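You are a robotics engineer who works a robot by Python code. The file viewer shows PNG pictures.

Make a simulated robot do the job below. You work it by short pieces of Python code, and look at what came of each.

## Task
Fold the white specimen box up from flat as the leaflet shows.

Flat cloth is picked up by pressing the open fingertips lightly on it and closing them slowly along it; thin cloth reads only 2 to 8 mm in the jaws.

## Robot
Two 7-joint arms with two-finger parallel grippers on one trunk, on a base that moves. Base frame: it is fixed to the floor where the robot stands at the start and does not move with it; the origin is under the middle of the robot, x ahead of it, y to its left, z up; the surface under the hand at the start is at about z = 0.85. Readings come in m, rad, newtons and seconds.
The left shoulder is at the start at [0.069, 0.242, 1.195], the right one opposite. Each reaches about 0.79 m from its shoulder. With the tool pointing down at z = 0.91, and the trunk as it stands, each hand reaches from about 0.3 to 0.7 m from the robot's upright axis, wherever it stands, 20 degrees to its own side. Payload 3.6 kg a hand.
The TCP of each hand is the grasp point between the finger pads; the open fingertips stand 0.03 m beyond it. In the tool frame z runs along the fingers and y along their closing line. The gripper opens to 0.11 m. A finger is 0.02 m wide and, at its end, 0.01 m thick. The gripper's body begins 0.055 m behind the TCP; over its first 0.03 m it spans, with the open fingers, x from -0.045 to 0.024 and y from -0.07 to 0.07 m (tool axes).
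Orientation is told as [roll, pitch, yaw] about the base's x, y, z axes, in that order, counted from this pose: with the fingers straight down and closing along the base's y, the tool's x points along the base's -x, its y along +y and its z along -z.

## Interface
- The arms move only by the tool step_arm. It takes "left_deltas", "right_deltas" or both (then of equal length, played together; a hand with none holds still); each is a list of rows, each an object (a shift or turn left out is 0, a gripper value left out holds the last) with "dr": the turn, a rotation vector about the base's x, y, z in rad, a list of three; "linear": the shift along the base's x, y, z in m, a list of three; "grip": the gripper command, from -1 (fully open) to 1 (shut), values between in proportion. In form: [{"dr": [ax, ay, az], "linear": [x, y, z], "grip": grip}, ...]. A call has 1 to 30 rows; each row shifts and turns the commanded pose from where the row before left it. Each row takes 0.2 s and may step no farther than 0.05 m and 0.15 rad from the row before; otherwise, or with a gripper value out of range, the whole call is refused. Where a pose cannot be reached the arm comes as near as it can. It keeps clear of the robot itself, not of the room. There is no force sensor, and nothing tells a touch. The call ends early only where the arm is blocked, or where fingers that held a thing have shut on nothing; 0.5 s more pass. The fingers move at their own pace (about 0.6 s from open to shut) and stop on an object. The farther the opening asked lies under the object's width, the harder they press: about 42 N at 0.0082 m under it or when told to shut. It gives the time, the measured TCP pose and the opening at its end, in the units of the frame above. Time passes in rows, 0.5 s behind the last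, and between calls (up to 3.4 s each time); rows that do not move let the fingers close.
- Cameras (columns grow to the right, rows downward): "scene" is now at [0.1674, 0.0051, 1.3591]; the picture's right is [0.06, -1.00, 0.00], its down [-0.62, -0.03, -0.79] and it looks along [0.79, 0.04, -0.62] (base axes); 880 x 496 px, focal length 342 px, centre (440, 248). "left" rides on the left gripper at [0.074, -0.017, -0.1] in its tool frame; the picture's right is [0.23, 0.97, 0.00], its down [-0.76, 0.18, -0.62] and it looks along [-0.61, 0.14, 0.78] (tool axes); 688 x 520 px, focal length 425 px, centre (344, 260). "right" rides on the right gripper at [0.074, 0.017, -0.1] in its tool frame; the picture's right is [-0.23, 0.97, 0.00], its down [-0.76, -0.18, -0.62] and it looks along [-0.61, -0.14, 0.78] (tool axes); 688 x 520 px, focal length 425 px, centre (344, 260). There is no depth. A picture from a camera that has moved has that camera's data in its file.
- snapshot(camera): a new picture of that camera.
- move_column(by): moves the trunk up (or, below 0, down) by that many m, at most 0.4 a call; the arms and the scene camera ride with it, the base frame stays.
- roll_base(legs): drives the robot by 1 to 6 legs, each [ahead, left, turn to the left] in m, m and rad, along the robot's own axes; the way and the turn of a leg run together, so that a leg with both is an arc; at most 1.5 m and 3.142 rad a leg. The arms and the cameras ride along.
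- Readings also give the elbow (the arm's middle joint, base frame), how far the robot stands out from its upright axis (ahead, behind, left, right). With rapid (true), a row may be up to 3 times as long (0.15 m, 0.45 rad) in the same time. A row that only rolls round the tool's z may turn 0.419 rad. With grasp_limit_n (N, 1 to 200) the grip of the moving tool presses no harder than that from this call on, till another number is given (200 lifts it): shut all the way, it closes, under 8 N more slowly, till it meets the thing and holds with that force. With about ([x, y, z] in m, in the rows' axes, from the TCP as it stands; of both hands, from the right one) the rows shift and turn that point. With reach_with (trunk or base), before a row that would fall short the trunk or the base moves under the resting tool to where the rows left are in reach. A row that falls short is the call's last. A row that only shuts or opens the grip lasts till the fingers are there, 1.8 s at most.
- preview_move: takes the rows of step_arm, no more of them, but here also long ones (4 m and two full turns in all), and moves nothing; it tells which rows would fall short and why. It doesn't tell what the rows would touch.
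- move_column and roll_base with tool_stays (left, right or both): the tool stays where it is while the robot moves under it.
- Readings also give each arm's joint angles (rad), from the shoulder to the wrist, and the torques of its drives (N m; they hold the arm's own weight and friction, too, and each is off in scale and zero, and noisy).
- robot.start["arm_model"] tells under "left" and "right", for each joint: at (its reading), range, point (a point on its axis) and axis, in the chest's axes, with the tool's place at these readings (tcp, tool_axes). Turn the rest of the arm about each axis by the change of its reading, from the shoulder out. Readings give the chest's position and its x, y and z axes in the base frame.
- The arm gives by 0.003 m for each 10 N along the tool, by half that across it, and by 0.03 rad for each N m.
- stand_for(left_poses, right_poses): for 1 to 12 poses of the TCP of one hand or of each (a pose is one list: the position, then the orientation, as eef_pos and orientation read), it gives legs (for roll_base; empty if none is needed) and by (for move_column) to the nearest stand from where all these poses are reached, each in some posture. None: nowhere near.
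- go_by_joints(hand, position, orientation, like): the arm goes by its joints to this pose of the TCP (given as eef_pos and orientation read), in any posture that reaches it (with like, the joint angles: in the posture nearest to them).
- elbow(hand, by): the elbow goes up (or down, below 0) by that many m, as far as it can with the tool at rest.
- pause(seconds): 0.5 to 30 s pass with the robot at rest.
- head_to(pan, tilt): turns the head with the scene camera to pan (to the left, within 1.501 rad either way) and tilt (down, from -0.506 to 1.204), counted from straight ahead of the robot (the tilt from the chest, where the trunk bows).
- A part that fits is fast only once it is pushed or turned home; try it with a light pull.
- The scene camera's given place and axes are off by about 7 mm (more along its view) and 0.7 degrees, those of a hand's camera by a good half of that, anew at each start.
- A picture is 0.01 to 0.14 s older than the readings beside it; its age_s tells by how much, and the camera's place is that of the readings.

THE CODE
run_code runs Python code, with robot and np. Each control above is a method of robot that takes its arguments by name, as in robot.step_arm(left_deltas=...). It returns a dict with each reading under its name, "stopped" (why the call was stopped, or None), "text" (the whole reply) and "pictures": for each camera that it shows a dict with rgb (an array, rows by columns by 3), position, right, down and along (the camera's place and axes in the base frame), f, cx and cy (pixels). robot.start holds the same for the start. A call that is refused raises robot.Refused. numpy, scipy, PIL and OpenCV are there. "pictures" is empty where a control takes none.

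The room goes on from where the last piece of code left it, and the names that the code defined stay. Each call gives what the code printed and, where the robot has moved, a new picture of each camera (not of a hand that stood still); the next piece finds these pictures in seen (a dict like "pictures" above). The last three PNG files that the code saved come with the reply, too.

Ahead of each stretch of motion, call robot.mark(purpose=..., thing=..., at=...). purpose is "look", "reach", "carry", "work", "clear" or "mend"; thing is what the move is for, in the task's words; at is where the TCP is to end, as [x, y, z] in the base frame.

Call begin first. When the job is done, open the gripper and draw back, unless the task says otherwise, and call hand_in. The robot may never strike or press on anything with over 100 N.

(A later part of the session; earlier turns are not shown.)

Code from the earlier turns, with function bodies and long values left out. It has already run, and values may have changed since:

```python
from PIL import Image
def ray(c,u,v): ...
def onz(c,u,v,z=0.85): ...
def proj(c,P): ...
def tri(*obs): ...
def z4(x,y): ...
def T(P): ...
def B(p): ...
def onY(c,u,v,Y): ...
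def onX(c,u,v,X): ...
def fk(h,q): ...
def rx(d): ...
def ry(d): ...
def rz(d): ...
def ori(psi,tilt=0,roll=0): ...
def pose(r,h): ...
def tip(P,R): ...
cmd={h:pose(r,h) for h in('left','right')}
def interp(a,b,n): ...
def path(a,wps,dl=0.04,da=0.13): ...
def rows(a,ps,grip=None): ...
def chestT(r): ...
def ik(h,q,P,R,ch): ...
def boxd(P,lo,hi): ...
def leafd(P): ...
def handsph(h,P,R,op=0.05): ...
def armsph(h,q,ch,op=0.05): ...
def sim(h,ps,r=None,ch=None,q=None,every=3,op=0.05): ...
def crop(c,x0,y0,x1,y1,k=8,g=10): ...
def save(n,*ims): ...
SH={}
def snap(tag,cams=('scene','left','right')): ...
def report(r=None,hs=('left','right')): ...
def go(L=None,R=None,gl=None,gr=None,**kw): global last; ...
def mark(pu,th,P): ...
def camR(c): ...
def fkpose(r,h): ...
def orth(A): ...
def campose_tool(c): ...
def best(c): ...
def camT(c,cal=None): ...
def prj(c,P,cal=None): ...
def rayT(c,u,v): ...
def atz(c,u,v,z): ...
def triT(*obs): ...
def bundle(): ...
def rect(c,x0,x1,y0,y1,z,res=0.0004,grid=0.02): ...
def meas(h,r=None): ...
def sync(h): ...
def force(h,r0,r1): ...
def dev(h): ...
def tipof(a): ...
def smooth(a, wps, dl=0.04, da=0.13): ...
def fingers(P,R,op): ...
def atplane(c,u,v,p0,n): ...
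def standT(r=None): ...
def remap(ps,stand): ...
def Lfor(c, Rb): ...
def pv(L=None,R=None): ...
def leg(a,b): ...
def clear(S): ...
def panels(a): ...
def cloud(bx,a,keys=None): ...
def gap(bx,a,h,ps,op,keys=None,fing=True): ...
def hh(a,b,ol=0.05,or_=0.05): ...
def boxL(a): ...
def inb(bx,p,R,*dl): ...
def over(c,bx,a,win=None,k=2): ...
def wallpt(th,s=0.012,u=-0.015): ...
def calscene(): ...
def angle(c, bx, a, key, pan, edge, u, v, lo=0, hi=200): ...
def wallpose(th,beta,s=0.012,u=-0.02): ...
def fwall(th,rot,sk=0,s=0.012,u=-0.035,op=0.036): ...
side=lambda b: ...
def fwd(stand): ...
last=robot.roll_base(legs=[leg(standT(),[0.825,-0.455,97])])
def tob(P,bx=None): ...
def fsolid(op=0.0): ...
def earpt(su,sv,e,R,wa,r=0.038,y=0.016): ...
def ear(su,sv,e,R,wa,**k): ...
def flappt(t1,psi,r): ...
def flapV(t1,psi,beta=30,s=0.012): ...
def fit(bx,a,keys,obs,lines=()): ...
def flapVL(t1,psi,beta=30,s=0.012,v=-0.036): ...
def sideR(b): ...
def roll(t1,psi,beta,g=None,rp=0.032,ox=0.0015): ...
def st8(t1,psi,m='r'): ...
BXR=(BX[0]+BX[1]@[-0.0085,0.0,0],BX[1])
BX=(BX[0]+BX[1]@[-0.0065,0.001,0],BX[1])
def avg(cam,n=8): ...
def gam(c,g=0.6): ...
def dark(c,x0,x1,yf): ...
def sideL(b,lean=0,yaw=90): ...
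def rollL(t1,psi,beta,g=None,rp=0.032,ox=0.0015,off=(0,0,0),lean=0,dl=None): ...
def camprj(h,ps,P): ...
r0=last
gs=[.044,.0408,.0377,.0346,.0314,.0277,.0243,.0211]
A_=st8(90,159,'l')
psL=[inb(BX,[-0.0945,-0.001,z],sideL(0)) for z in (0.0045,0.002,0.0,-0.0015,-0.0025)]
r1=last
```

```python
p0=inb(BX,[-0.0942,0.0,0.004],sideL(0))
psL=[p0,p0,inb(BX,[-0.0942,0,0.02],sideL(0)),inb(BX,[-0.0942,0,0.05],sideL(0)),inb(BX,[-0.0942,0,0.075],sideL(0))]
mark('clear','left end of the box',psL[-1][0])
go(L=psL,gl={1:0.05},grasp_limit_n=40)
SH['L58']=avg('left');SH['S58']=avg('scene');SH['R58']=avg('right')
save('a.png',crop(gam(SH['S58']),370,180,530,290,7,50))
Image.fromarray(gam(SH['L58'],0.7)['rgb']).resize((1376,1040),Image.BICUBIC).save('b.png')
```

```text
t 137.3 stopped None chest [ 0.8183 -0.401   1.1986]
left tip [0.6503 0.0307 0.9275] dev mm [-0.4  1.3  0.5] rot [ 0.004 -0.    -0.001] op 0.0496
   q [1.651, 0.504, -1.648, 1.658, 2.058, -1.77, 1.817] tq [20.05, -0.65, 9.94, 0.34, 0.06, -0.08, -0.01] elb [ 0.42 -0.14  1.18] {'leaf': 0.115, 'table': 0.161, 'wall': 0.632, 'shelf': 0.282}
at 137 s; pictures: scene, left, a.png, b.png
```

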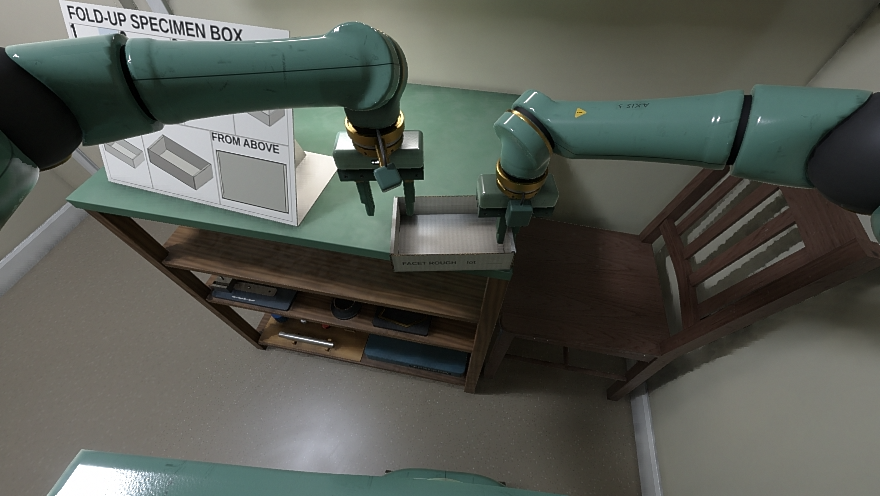

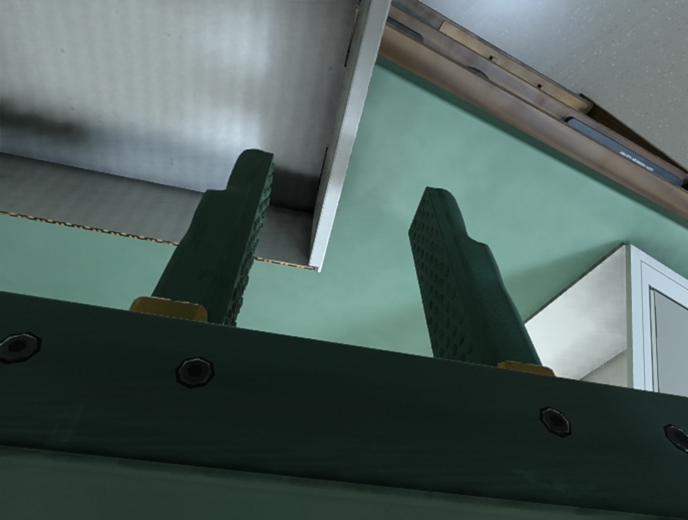

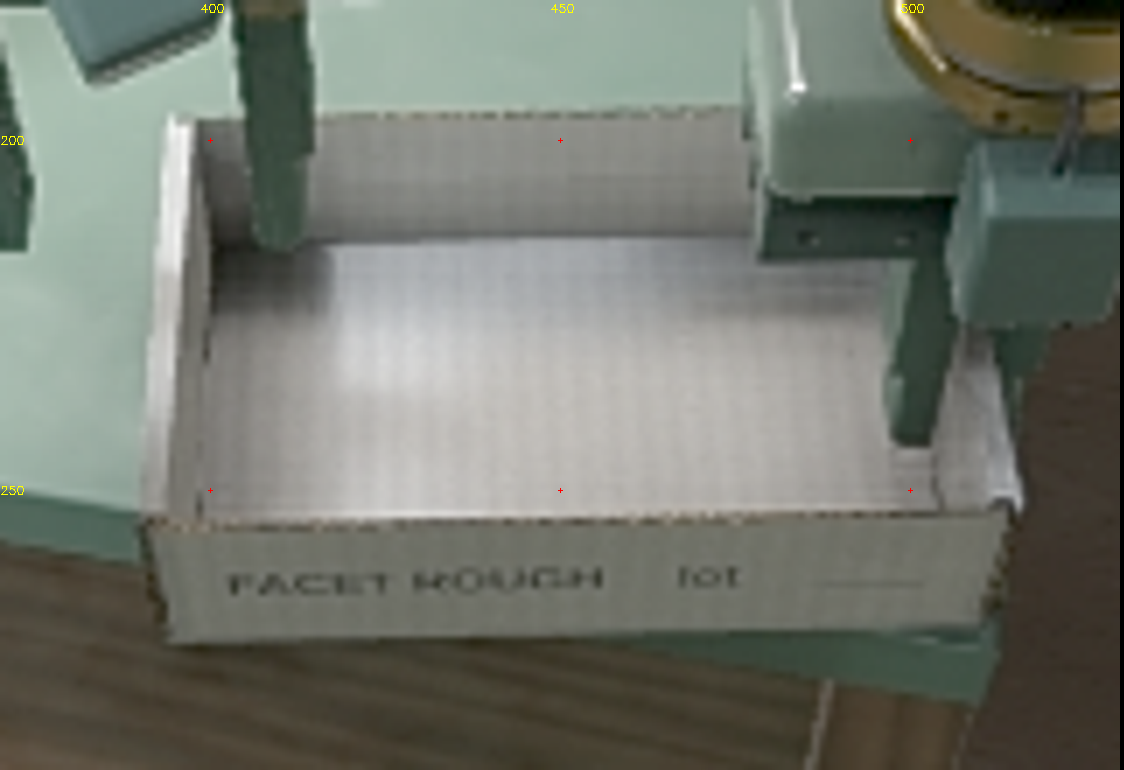

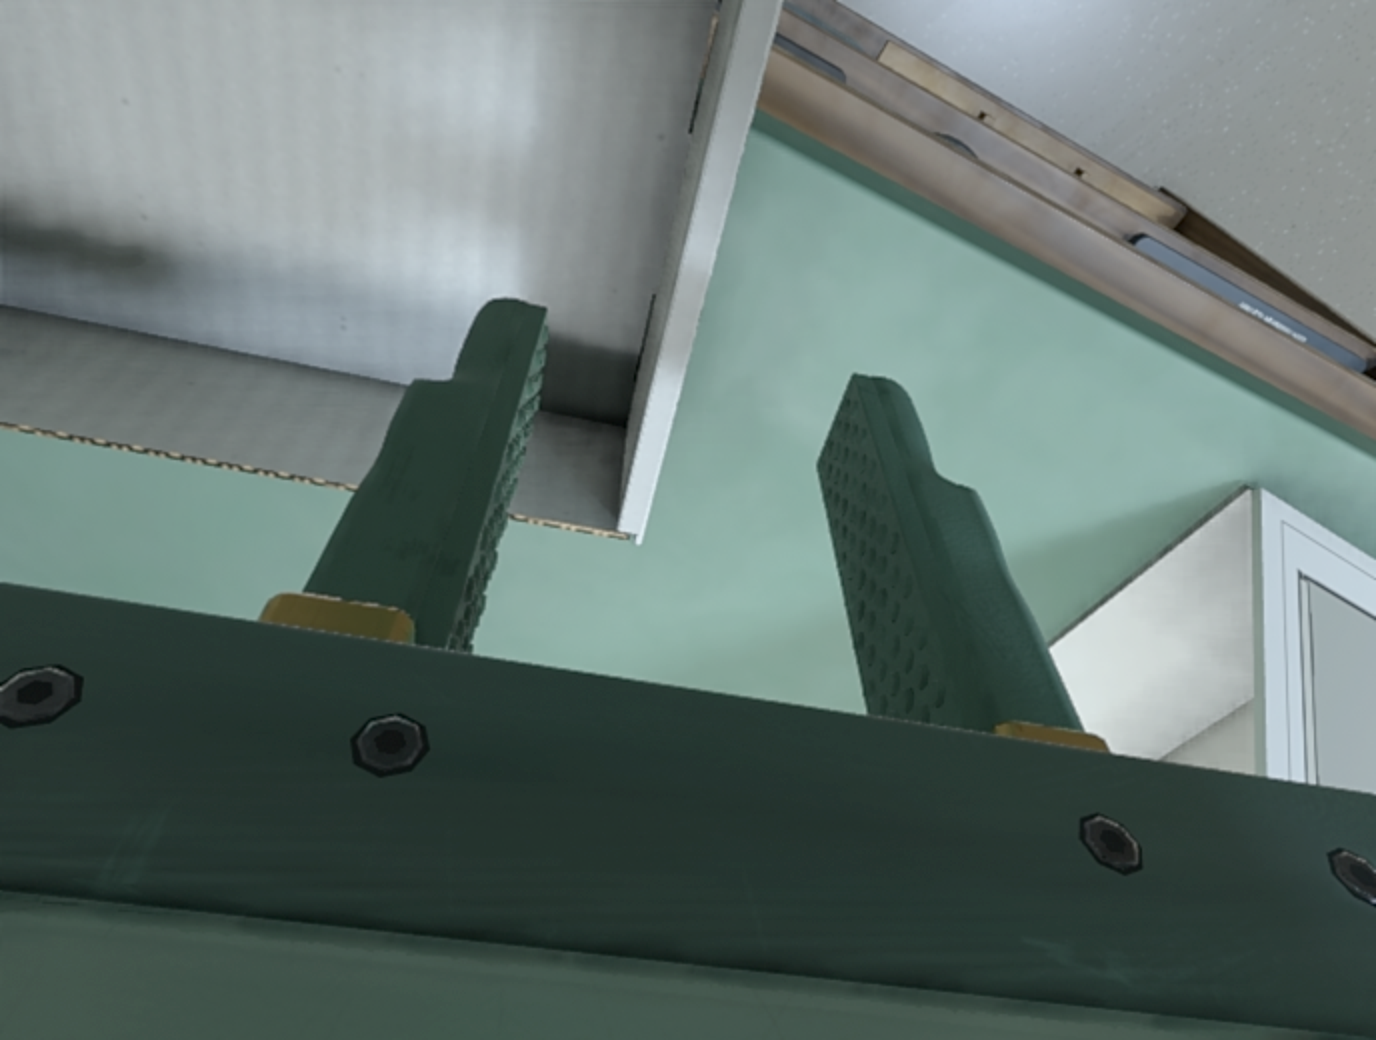

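```python
dT=np.array([-0.025,0.065,0])
BX2=(BX[0]+dT,BX[1]);BXR2=(BXR[0]+dT,BXR[1])
def at_(f,z): return inb((BXR[0]+f*dT,BXR[1]),[0.096,0,z],sideR(0))
psR=[at_(f,z) for f,z in ((0,0.004),(0.08,0.009),(0.3,0.011),(0.58,0.011),(0.83,0.009),(0.97,0.005),(1,0.0015),(1,-0.0012))]
a=cmd['left'];e=(a[0]+[-0.035,-0.05,0.075],a[1])
psL=[(a[0]+(e[0]-a[0])*s,a[1]) for s in (0.1,0.27,0.46,0.65,0.82,0.94,1,1)]
sim('left',psL);sim('right',psR);print([hh(x,y,0.05,0.006) for x,y in zip(psL,psR)])
mark('carry','the white specimen box',psR[-1][0])
go(L=psL,R=psR)
dev('right')
SH['L59']=avg('left');SH['S59']=avg('scene');SH['R59']=avg('right')
A_.update(fl=90,bl=90,b=90,f=90)
save('a.png',over('S59',BX2,A_,(340,130,560,280),5))
Image.fromarray(gam(SH['L59'],0.8)['rgb']).resize((1376,1040),Image.BICUBIC).save('b.png')
```

```text
0 [ 1.67  0.52 -1.65  1.69  2.08 -1.78  1.83] err 0.0001 elb [ 0.41 -0.14  1.18] {'leaf': 0.117, 'table': 0.168, 'wall': 0.634, 'shelf': 0.283}
3 [ 1.77  0.62 -1.65  1.84  2.19 -1.84  1.9 ] err 0.0000 elb [ 0.39 -0.16  1.21] {'leaf': 0.132, 'table': 0.21, 'wall': 0.653, 'shelf': 0.288}
6 [ 1.84  0.69 -1.65  1.92  2.26 -1.87  1.93] err 0.0001 elb [ 0.37 -0.18  1.23] {'leaf': 0.149, 'table': 0.236, 'wall': 0.666, 'shelf': 0.296}
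7 [ 1.84  0.69 -1.65  1.92  2.26 -1.87  1.93] err 0.0001 elb [ 0.37 -0.18  1.23] {'leaf': 0.149, 'table': 0.236, 'wall': 0.666, 'shelf': 0.296}
0 [ 1.65  0.3  -1.88  1.42 -2.01  1.48  0.6 ] err 0.0000 elb [ 1.08 -0.04  1.17] {'leaf': 0.292, 'table': 0.09, 'wall': 0.206, 'shelf': 0.295}
3 [ 1.64  0.2  -1.86  1.18 -1.95  1.5   0.44] err 0.0000 elb [ 1.05 -0.04  1.17] {'leaf': 0.275, 'table': 0.097, 'wall': 0.234, 'shelf': 0.264}
6 [ 1.61  0.09 -1.86  0.94 -1.91  1.51  0.3 ] err 0.0001 elb [ 1.02 -0.04  1.16] {'leaf': 0.262, 'table': 0.088, 'wall': 0.234, 'shelf': 0.255}
7 [ 1.6   0.09 -1.86  0.94 -1.91  1.5   0.3 ] err 0.0000 elb [ 1.02 -0.04  1.15] {'leaf': 0.262, 'table': 0.085, 'wall': 0.234, 'shelf': 0.257}
[0.059, 0.066, 0.072, 0.08, 0.091, 0.1, 0.105, 0.105]
t 139.1 stopped None chest [ 0.8182 -0.4005  1.1986]
left tip [ 0.6149 -0.0188  1.0022] dev mm [-0.7  1.7  0.2] rot [0.005 0.    0.002] op 0.0496
   q [1.845, 0.689, -1.653, 1.92, 2.26, -1.866, 1.925] tq [16.81, -0.91, 9.68, -0.96, 0.09, 0.04, -0.15] elb [ 0.37 -0.18  1.23] {'leaf': 0.148, 'table': 0.237, 'wall': 0.667, 'shelf': 0.296}
right tip [0.8094 0.136  0.8521] dev mm [0.2 0.4 1.3] rot [-0.001  0.004 -0.002] op 0.0058
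   q [1.606, 0.103, -1.861, 0.958, -1.916, 1.501, 0.314] tq [14.63, 0.28, 5.47, -0.3, -0.22, 0.03, 0.13] elb [ 1.02 -0.04  1.16] {'leaf': 0.264, 'table': 0.086, 'wall': 0.234, 'shelf': 0.256}
   right best tip [0.81   0.1352 0.8524] dev [ 0.8 -0.4  1.6]
at 139 s; pictures: scene, right, left, a.png, b.png
```

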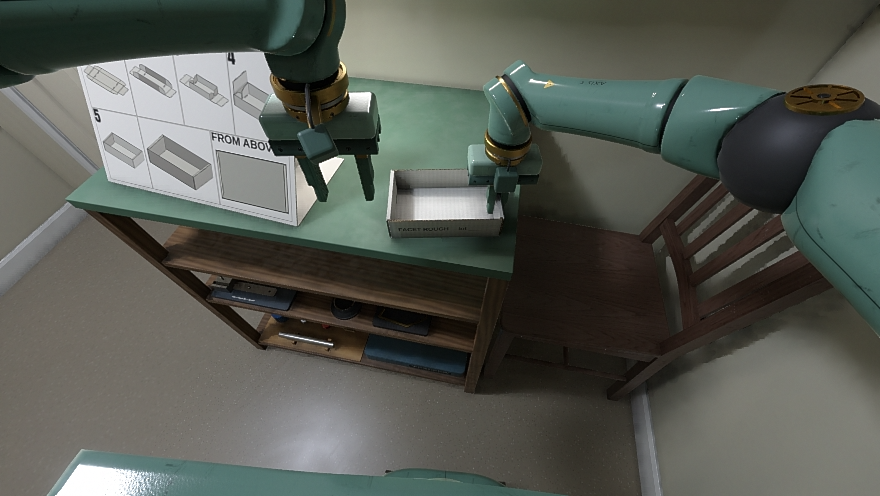

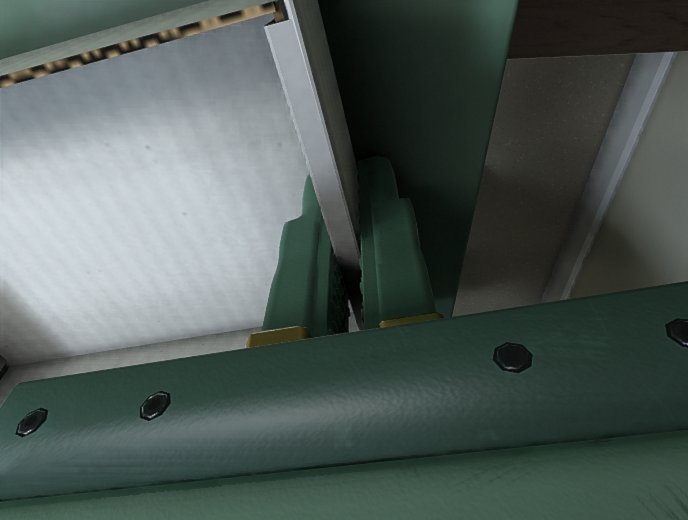

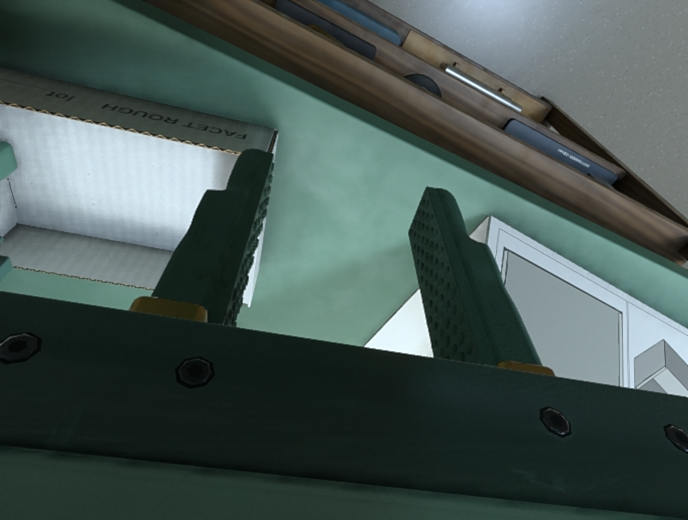

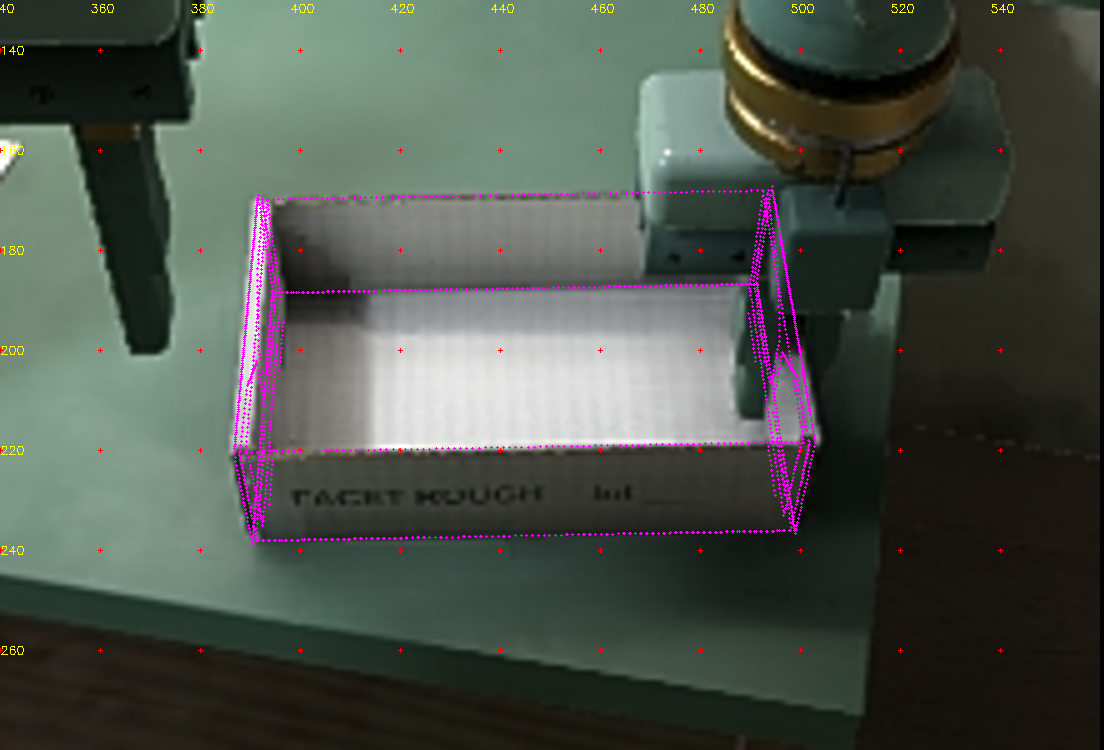

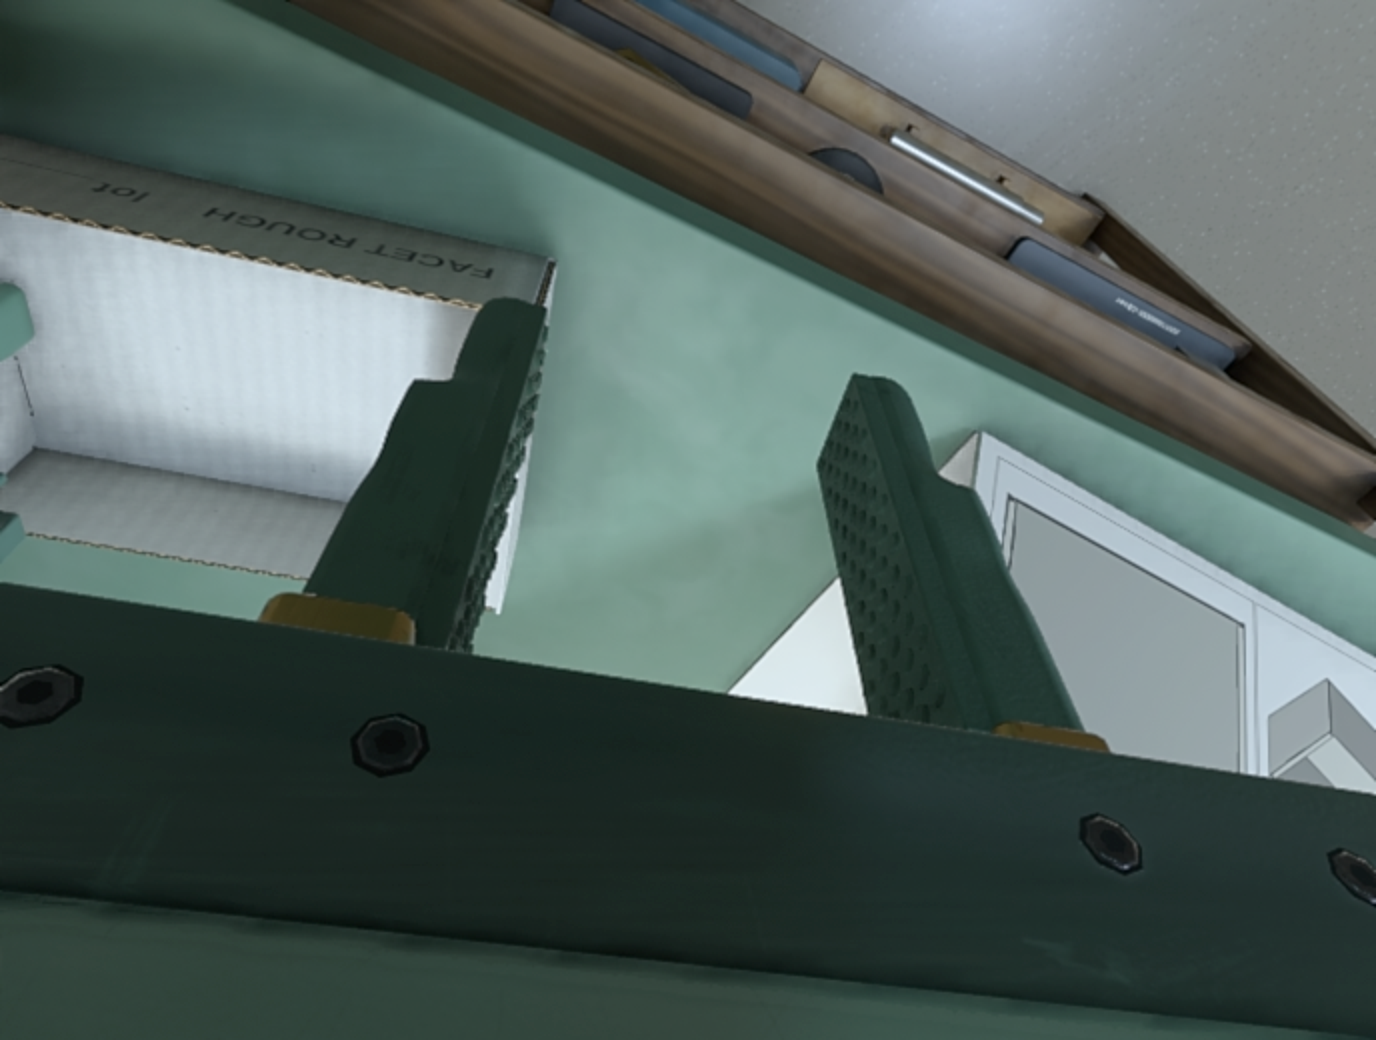

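```python
p0=inb(BXR2,[0.096,0,0.0013],sideR(0))
psR=[p0,p0]+[inb(BXR2,p,sideR(0)) for p in ([0.095,0,0.018],[0.089,0,0.048],[0.078,0,0.075],[0.068,0,0.09])]
print(hh(cmd['left'],psR[-1]));sim('right',psR)
mark('clear','right end of the box',psR[-1][0])
go(R=psR,gr={1:0.06},grasp_limit_n=40)
SH['L60']=avg('left');SH['S60']=avg('scene');SH['R60']=avg('right')
save('a.png',crop(gam(SH['S60'],0.8),365,150,525,255,7,50))
Image.fromarray(gam(SH['R60'],0.8)['rgb']).resize((1376,1040),Image.BICUBIC).save('b.png')
save('c.png',crop(SH['L59'],0,150,50,240,9,10),crop(SH['L60'],0,150,50,240,9,10))
```

```text
0.072
0 [ 1.61  0.1  -1.86  0.95 -1.91  1.51  0.31] err 0.0000 elb [ 1.02 -0.04  1.16] {'leaf': 0.262, 'table': 0.087, 'wall': 0.234, 'shelf': 0.255}
3 [ 1.7   0.11 -1.85  1.01 -1.9   1.58  0.31] err 0.0000 elb [ 1.02 -0.04  1.18] {'leaf': 0.255, 'table': 0.134, 'wall': 0.234, 'shelf': 0.22}
5 [ 1.77  0.06 -1.84  0.99 -1.87  1.66  0.3 ] err 0.0000 elb [ 1.01 -0.04  1.21] {'leaf': 0.234, 'table': 0.176, 'wall': 0.234, 'shelf': 0.193}
t 141.1 stopped None chest [ 0.819  -0.3991  1.1985]
right tip [0.7834 0.1286 0.944 ] dev mm [ 1.6 -0.8  2. ] rot [-0.001  0.004  0.   ] op 0.0596
   q [1.78, 0.077, -1.836, 1.023, -1.869, 1.66, 0.311] tq [16.36, 0.81, 7.79, -1.69, -0.11, 0.02, -0.09] elb [ 1.02 -0.04  1.21] {'leaf': 0.237, 'table': 0.178, 'wall': 0.233, 'shelf': 0.193}
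at 141 s; pictures: scene, right, a.png, b.png, c.png
```

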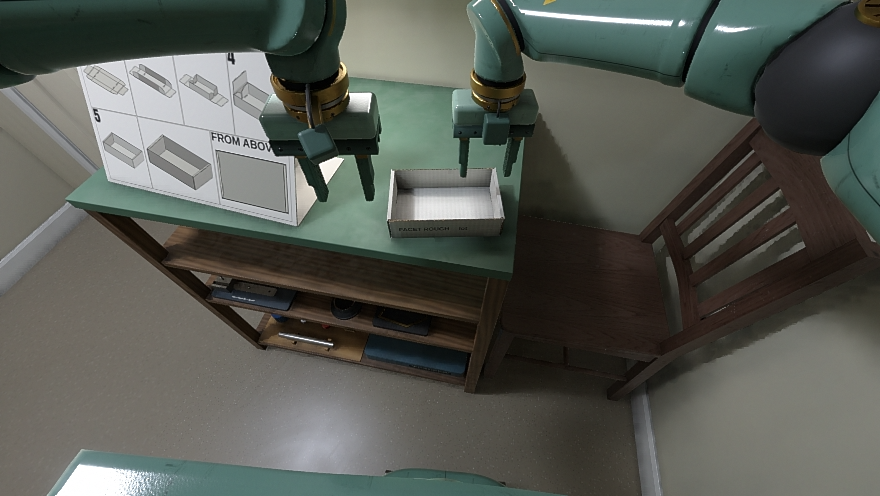

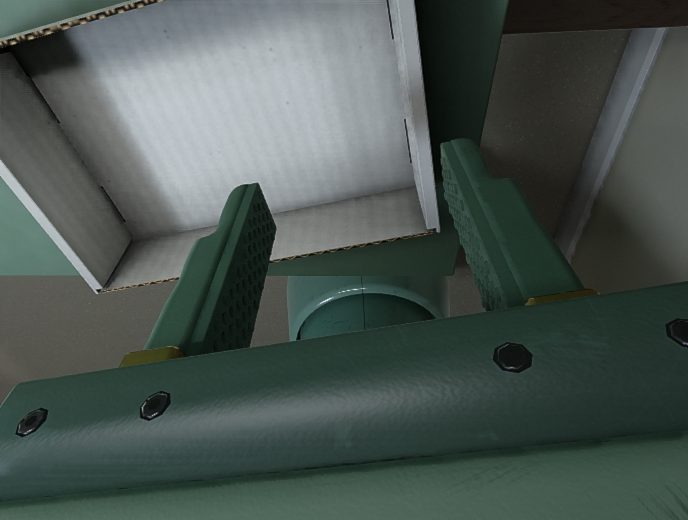

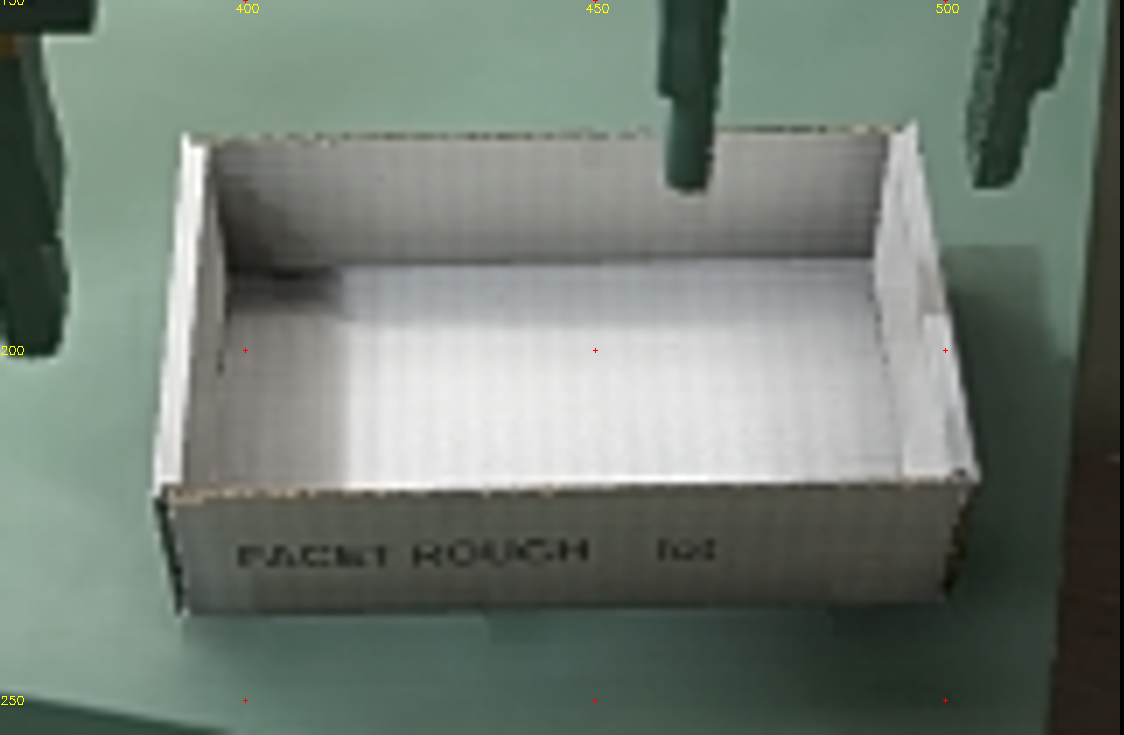

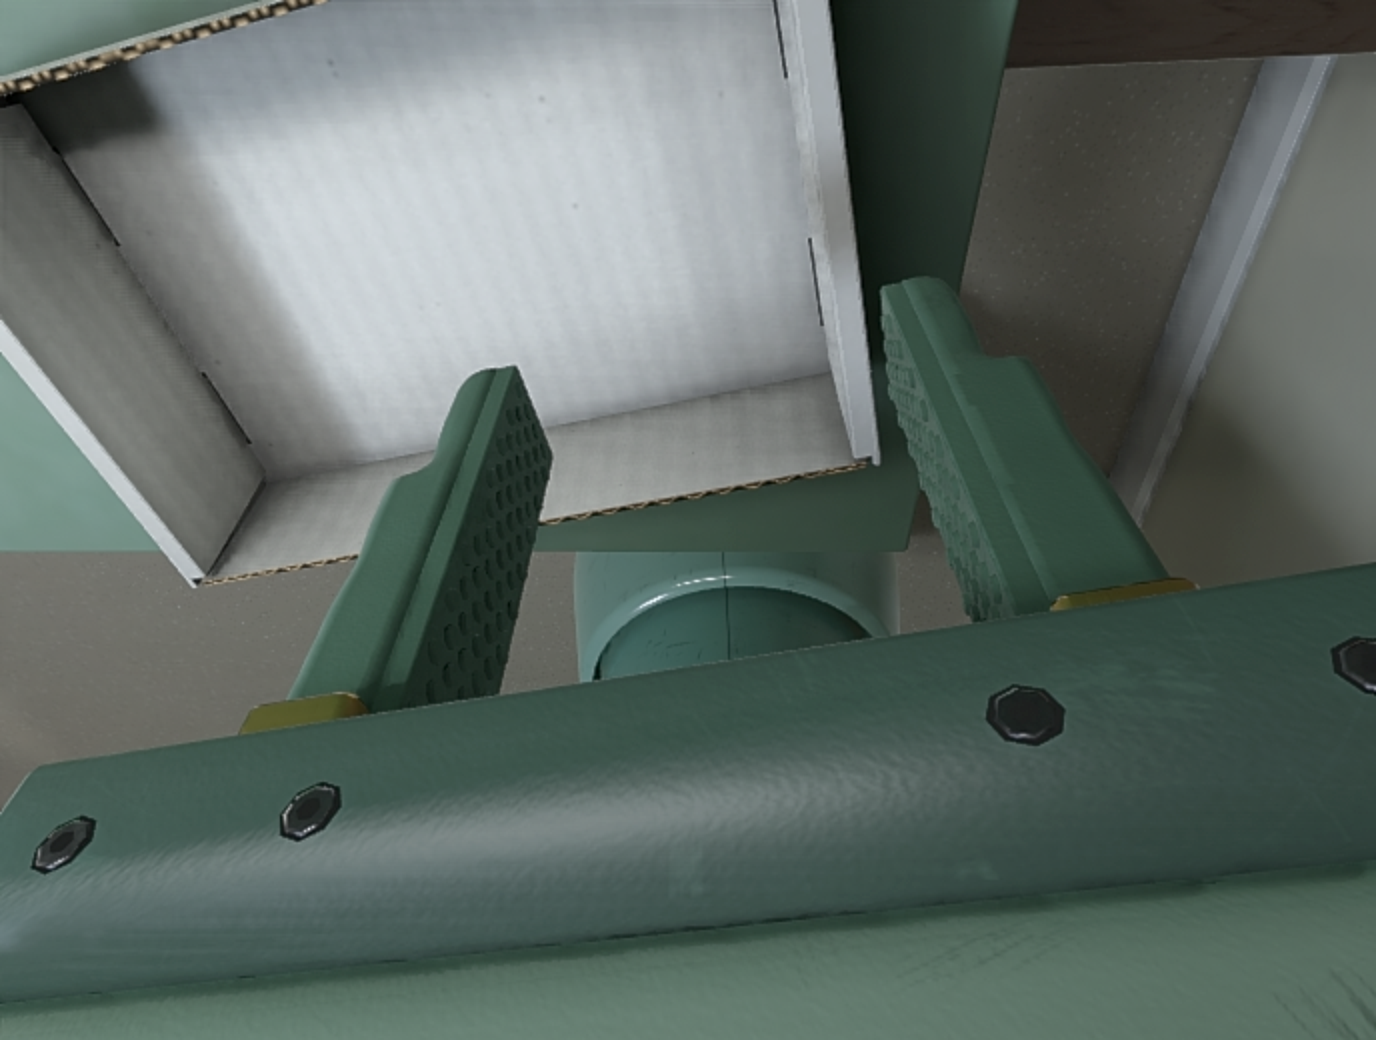

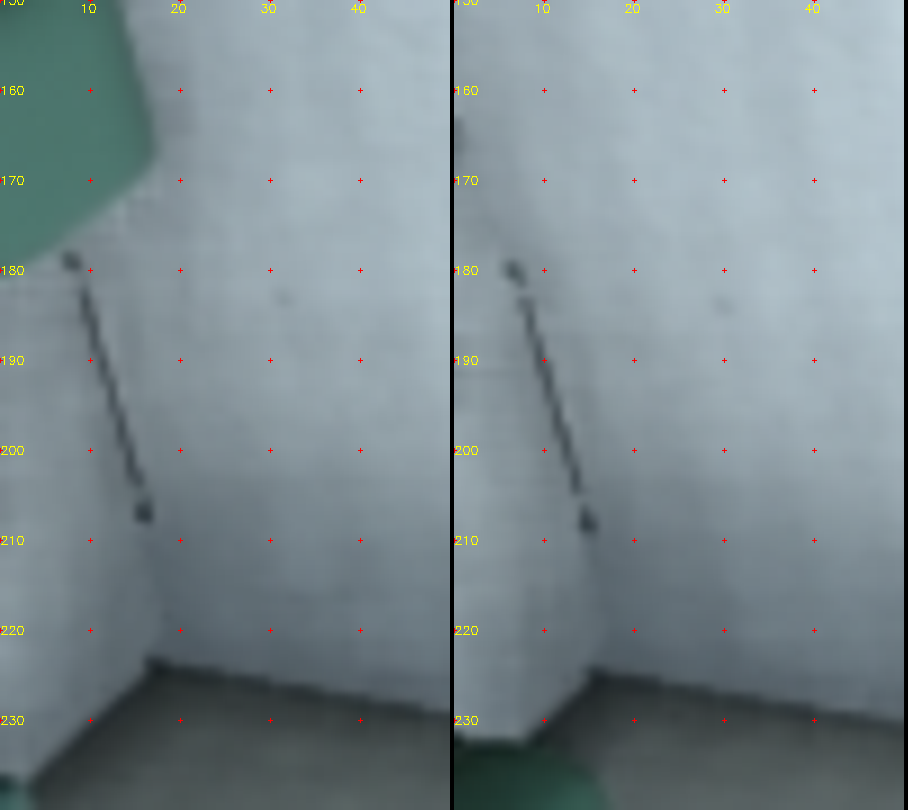

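```python
c=gam(SH['R60'],0.7)
save('a.png',crop(c,15,60,75,135,9,10),crop(c,88,172,148,247,9,10))
save('b.png',crop(c,375,0,435,75,9,10),crop(c,390,105,450,180,9,10))
save('c.png',over('R60',BXR2,A_,(0,0,460,310),3))
```

```text
at 141 s; pictures: a.png, b.png, c.png
```

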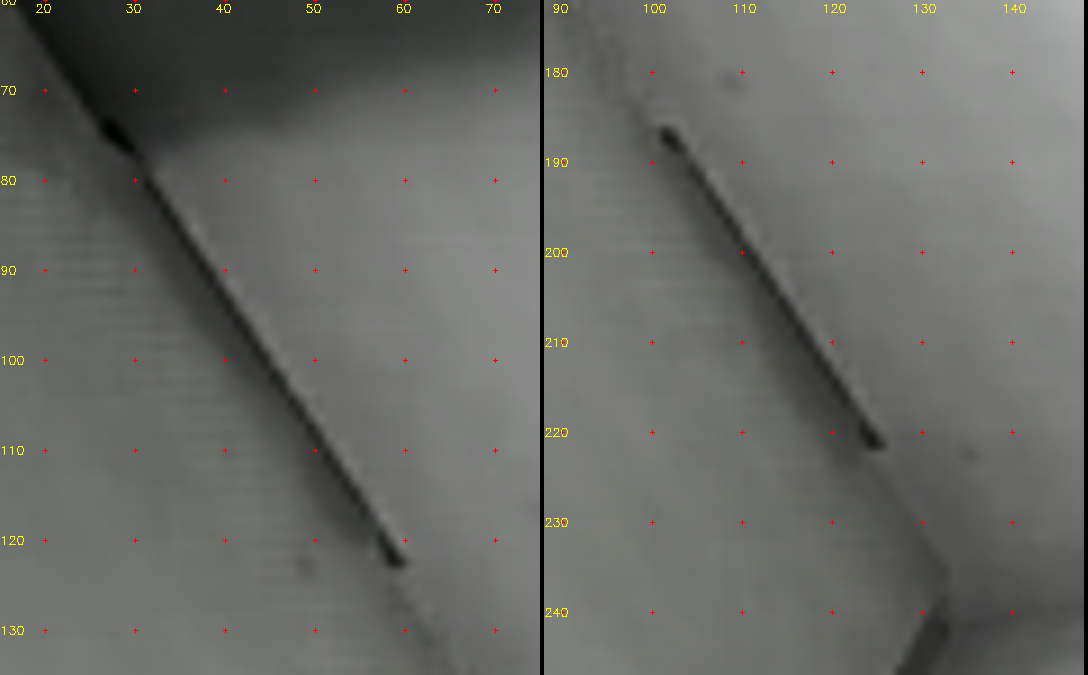

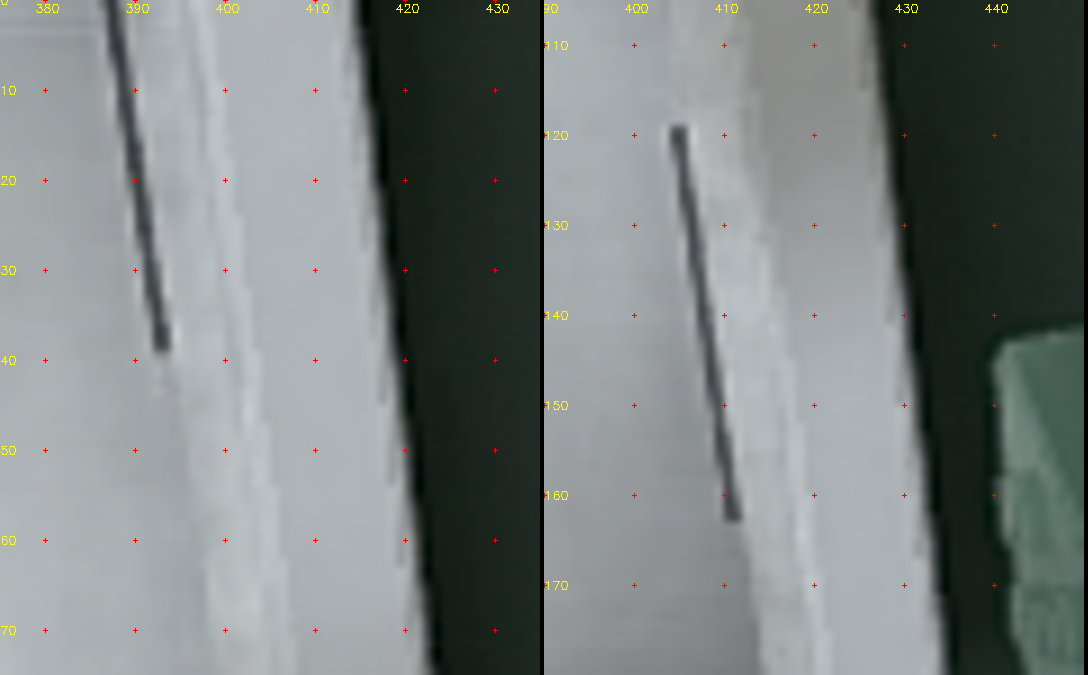

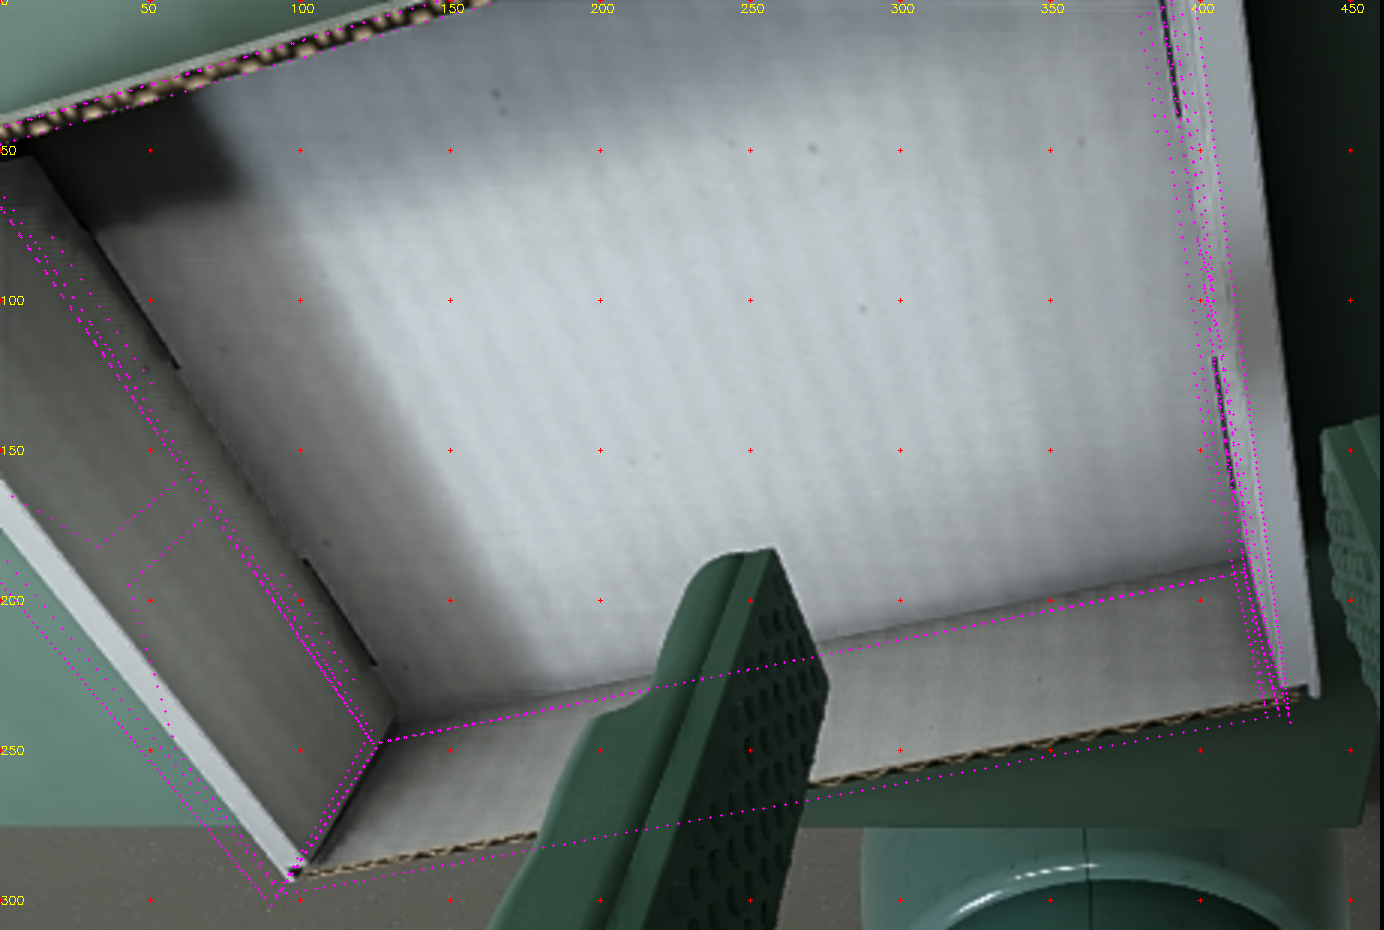

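```python
a=cmd['right'];e=a[0]+[0.04,-0.085,0.055]
psR=[(a[0]+(e-a[0])*s,a[1]) for s in (0.2,0.5,0.8,1)]
print([hh(cmd['left'],p) for p in psR]);sim('right',psR)
mark('clear','the white specimen box',e)
go(R=psR)
SH['S61']=avg('scene')
save('a.png',crop(gam(SH['S61'],0.8),365,150,525,255,7,50))
```

```text
[0.069, 0.074, 0.079, 0.08]
0 [ 1.81  0.13 -1.83  1.15 -1.88  1.66  0.38] err 0.0000 elb [ 1.03 -0.04  1.22] {'leaf': 0.244, 'table': 0.187, 'wall': 0.233, 'shelf': 0.199}
3 [ 1.92  0.33 -1.79  1.6  -1.89  1.7   0.61] err 0.0000 elb [ 1.09 -0.05  1.25] {'leaf': 0.291, 'table': 0.231, 'wall': 0.196, 'shelf': 0.236}
t 143.0 stopped None chest [ 0.819  -0.3992  1.1985]
right tip [0.8238 0.043  0.9991] dev mm [ 1.9 -1.4  2.1] rot [-0.001  0.004  0.   ] op 0.0596
   q [1.929, 0.342, -1.785, 1.616, -1.887, 1.707, 0.609] tq [15.05, 0.86, 9.68, -1.24, -0.15, 0.05, -0.02] elb [ 1.1  -0.05  1.26] {'leaf': 0.295, 'table': 0.234, 'wall': 0.192, 'shelf': 0.237}
at 143 s; pictures: scene, right, a.png
```

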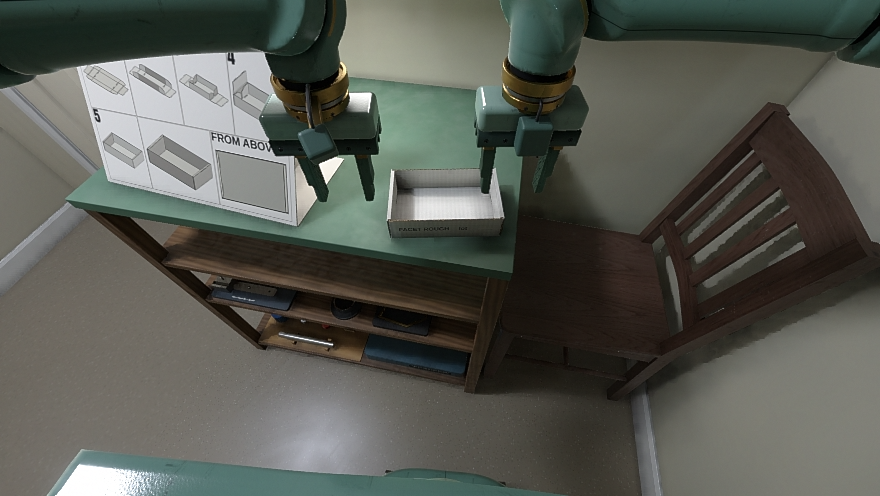

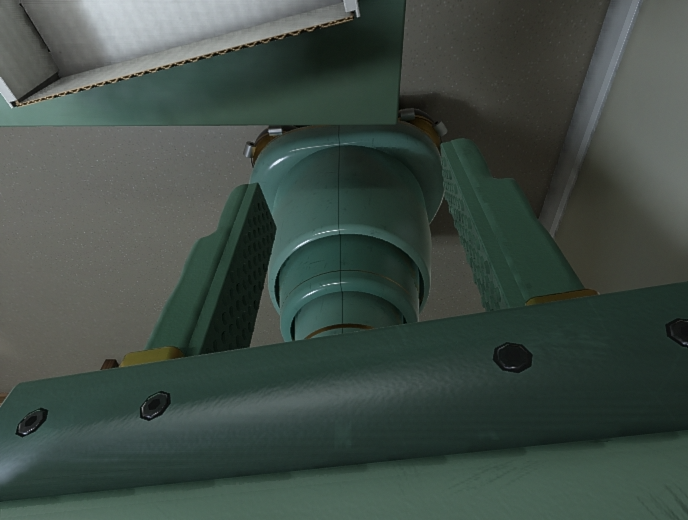

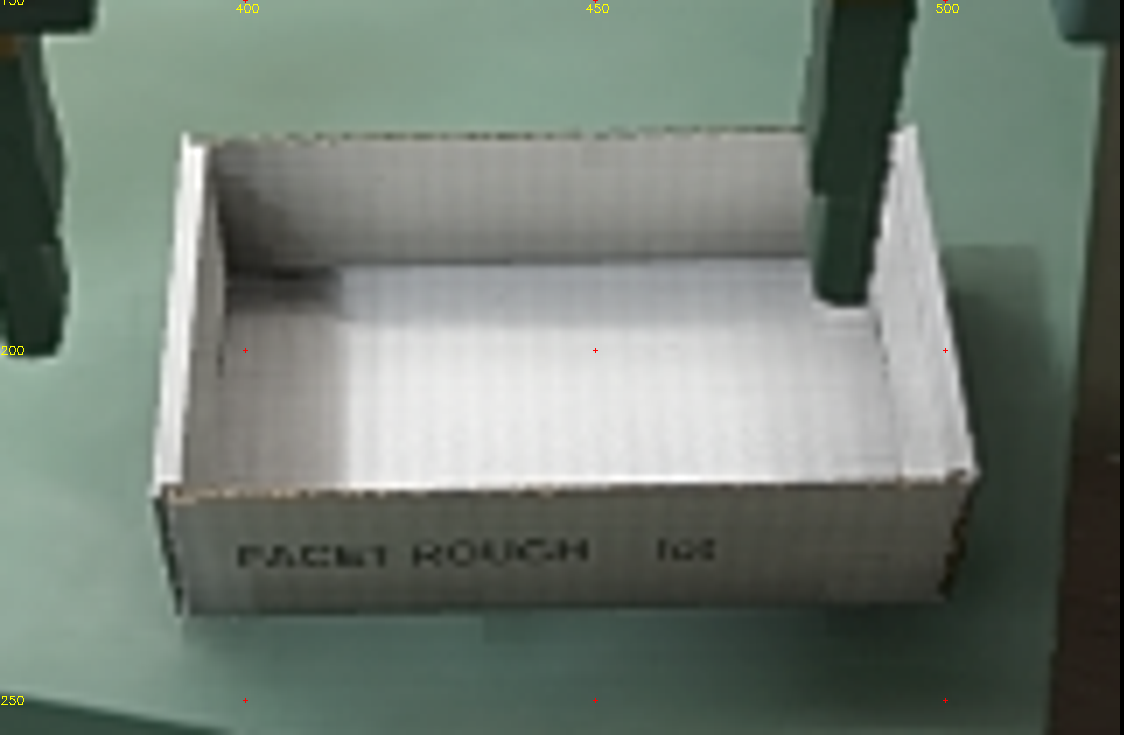

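Request:
hand_in()

```text
Handed in.
```

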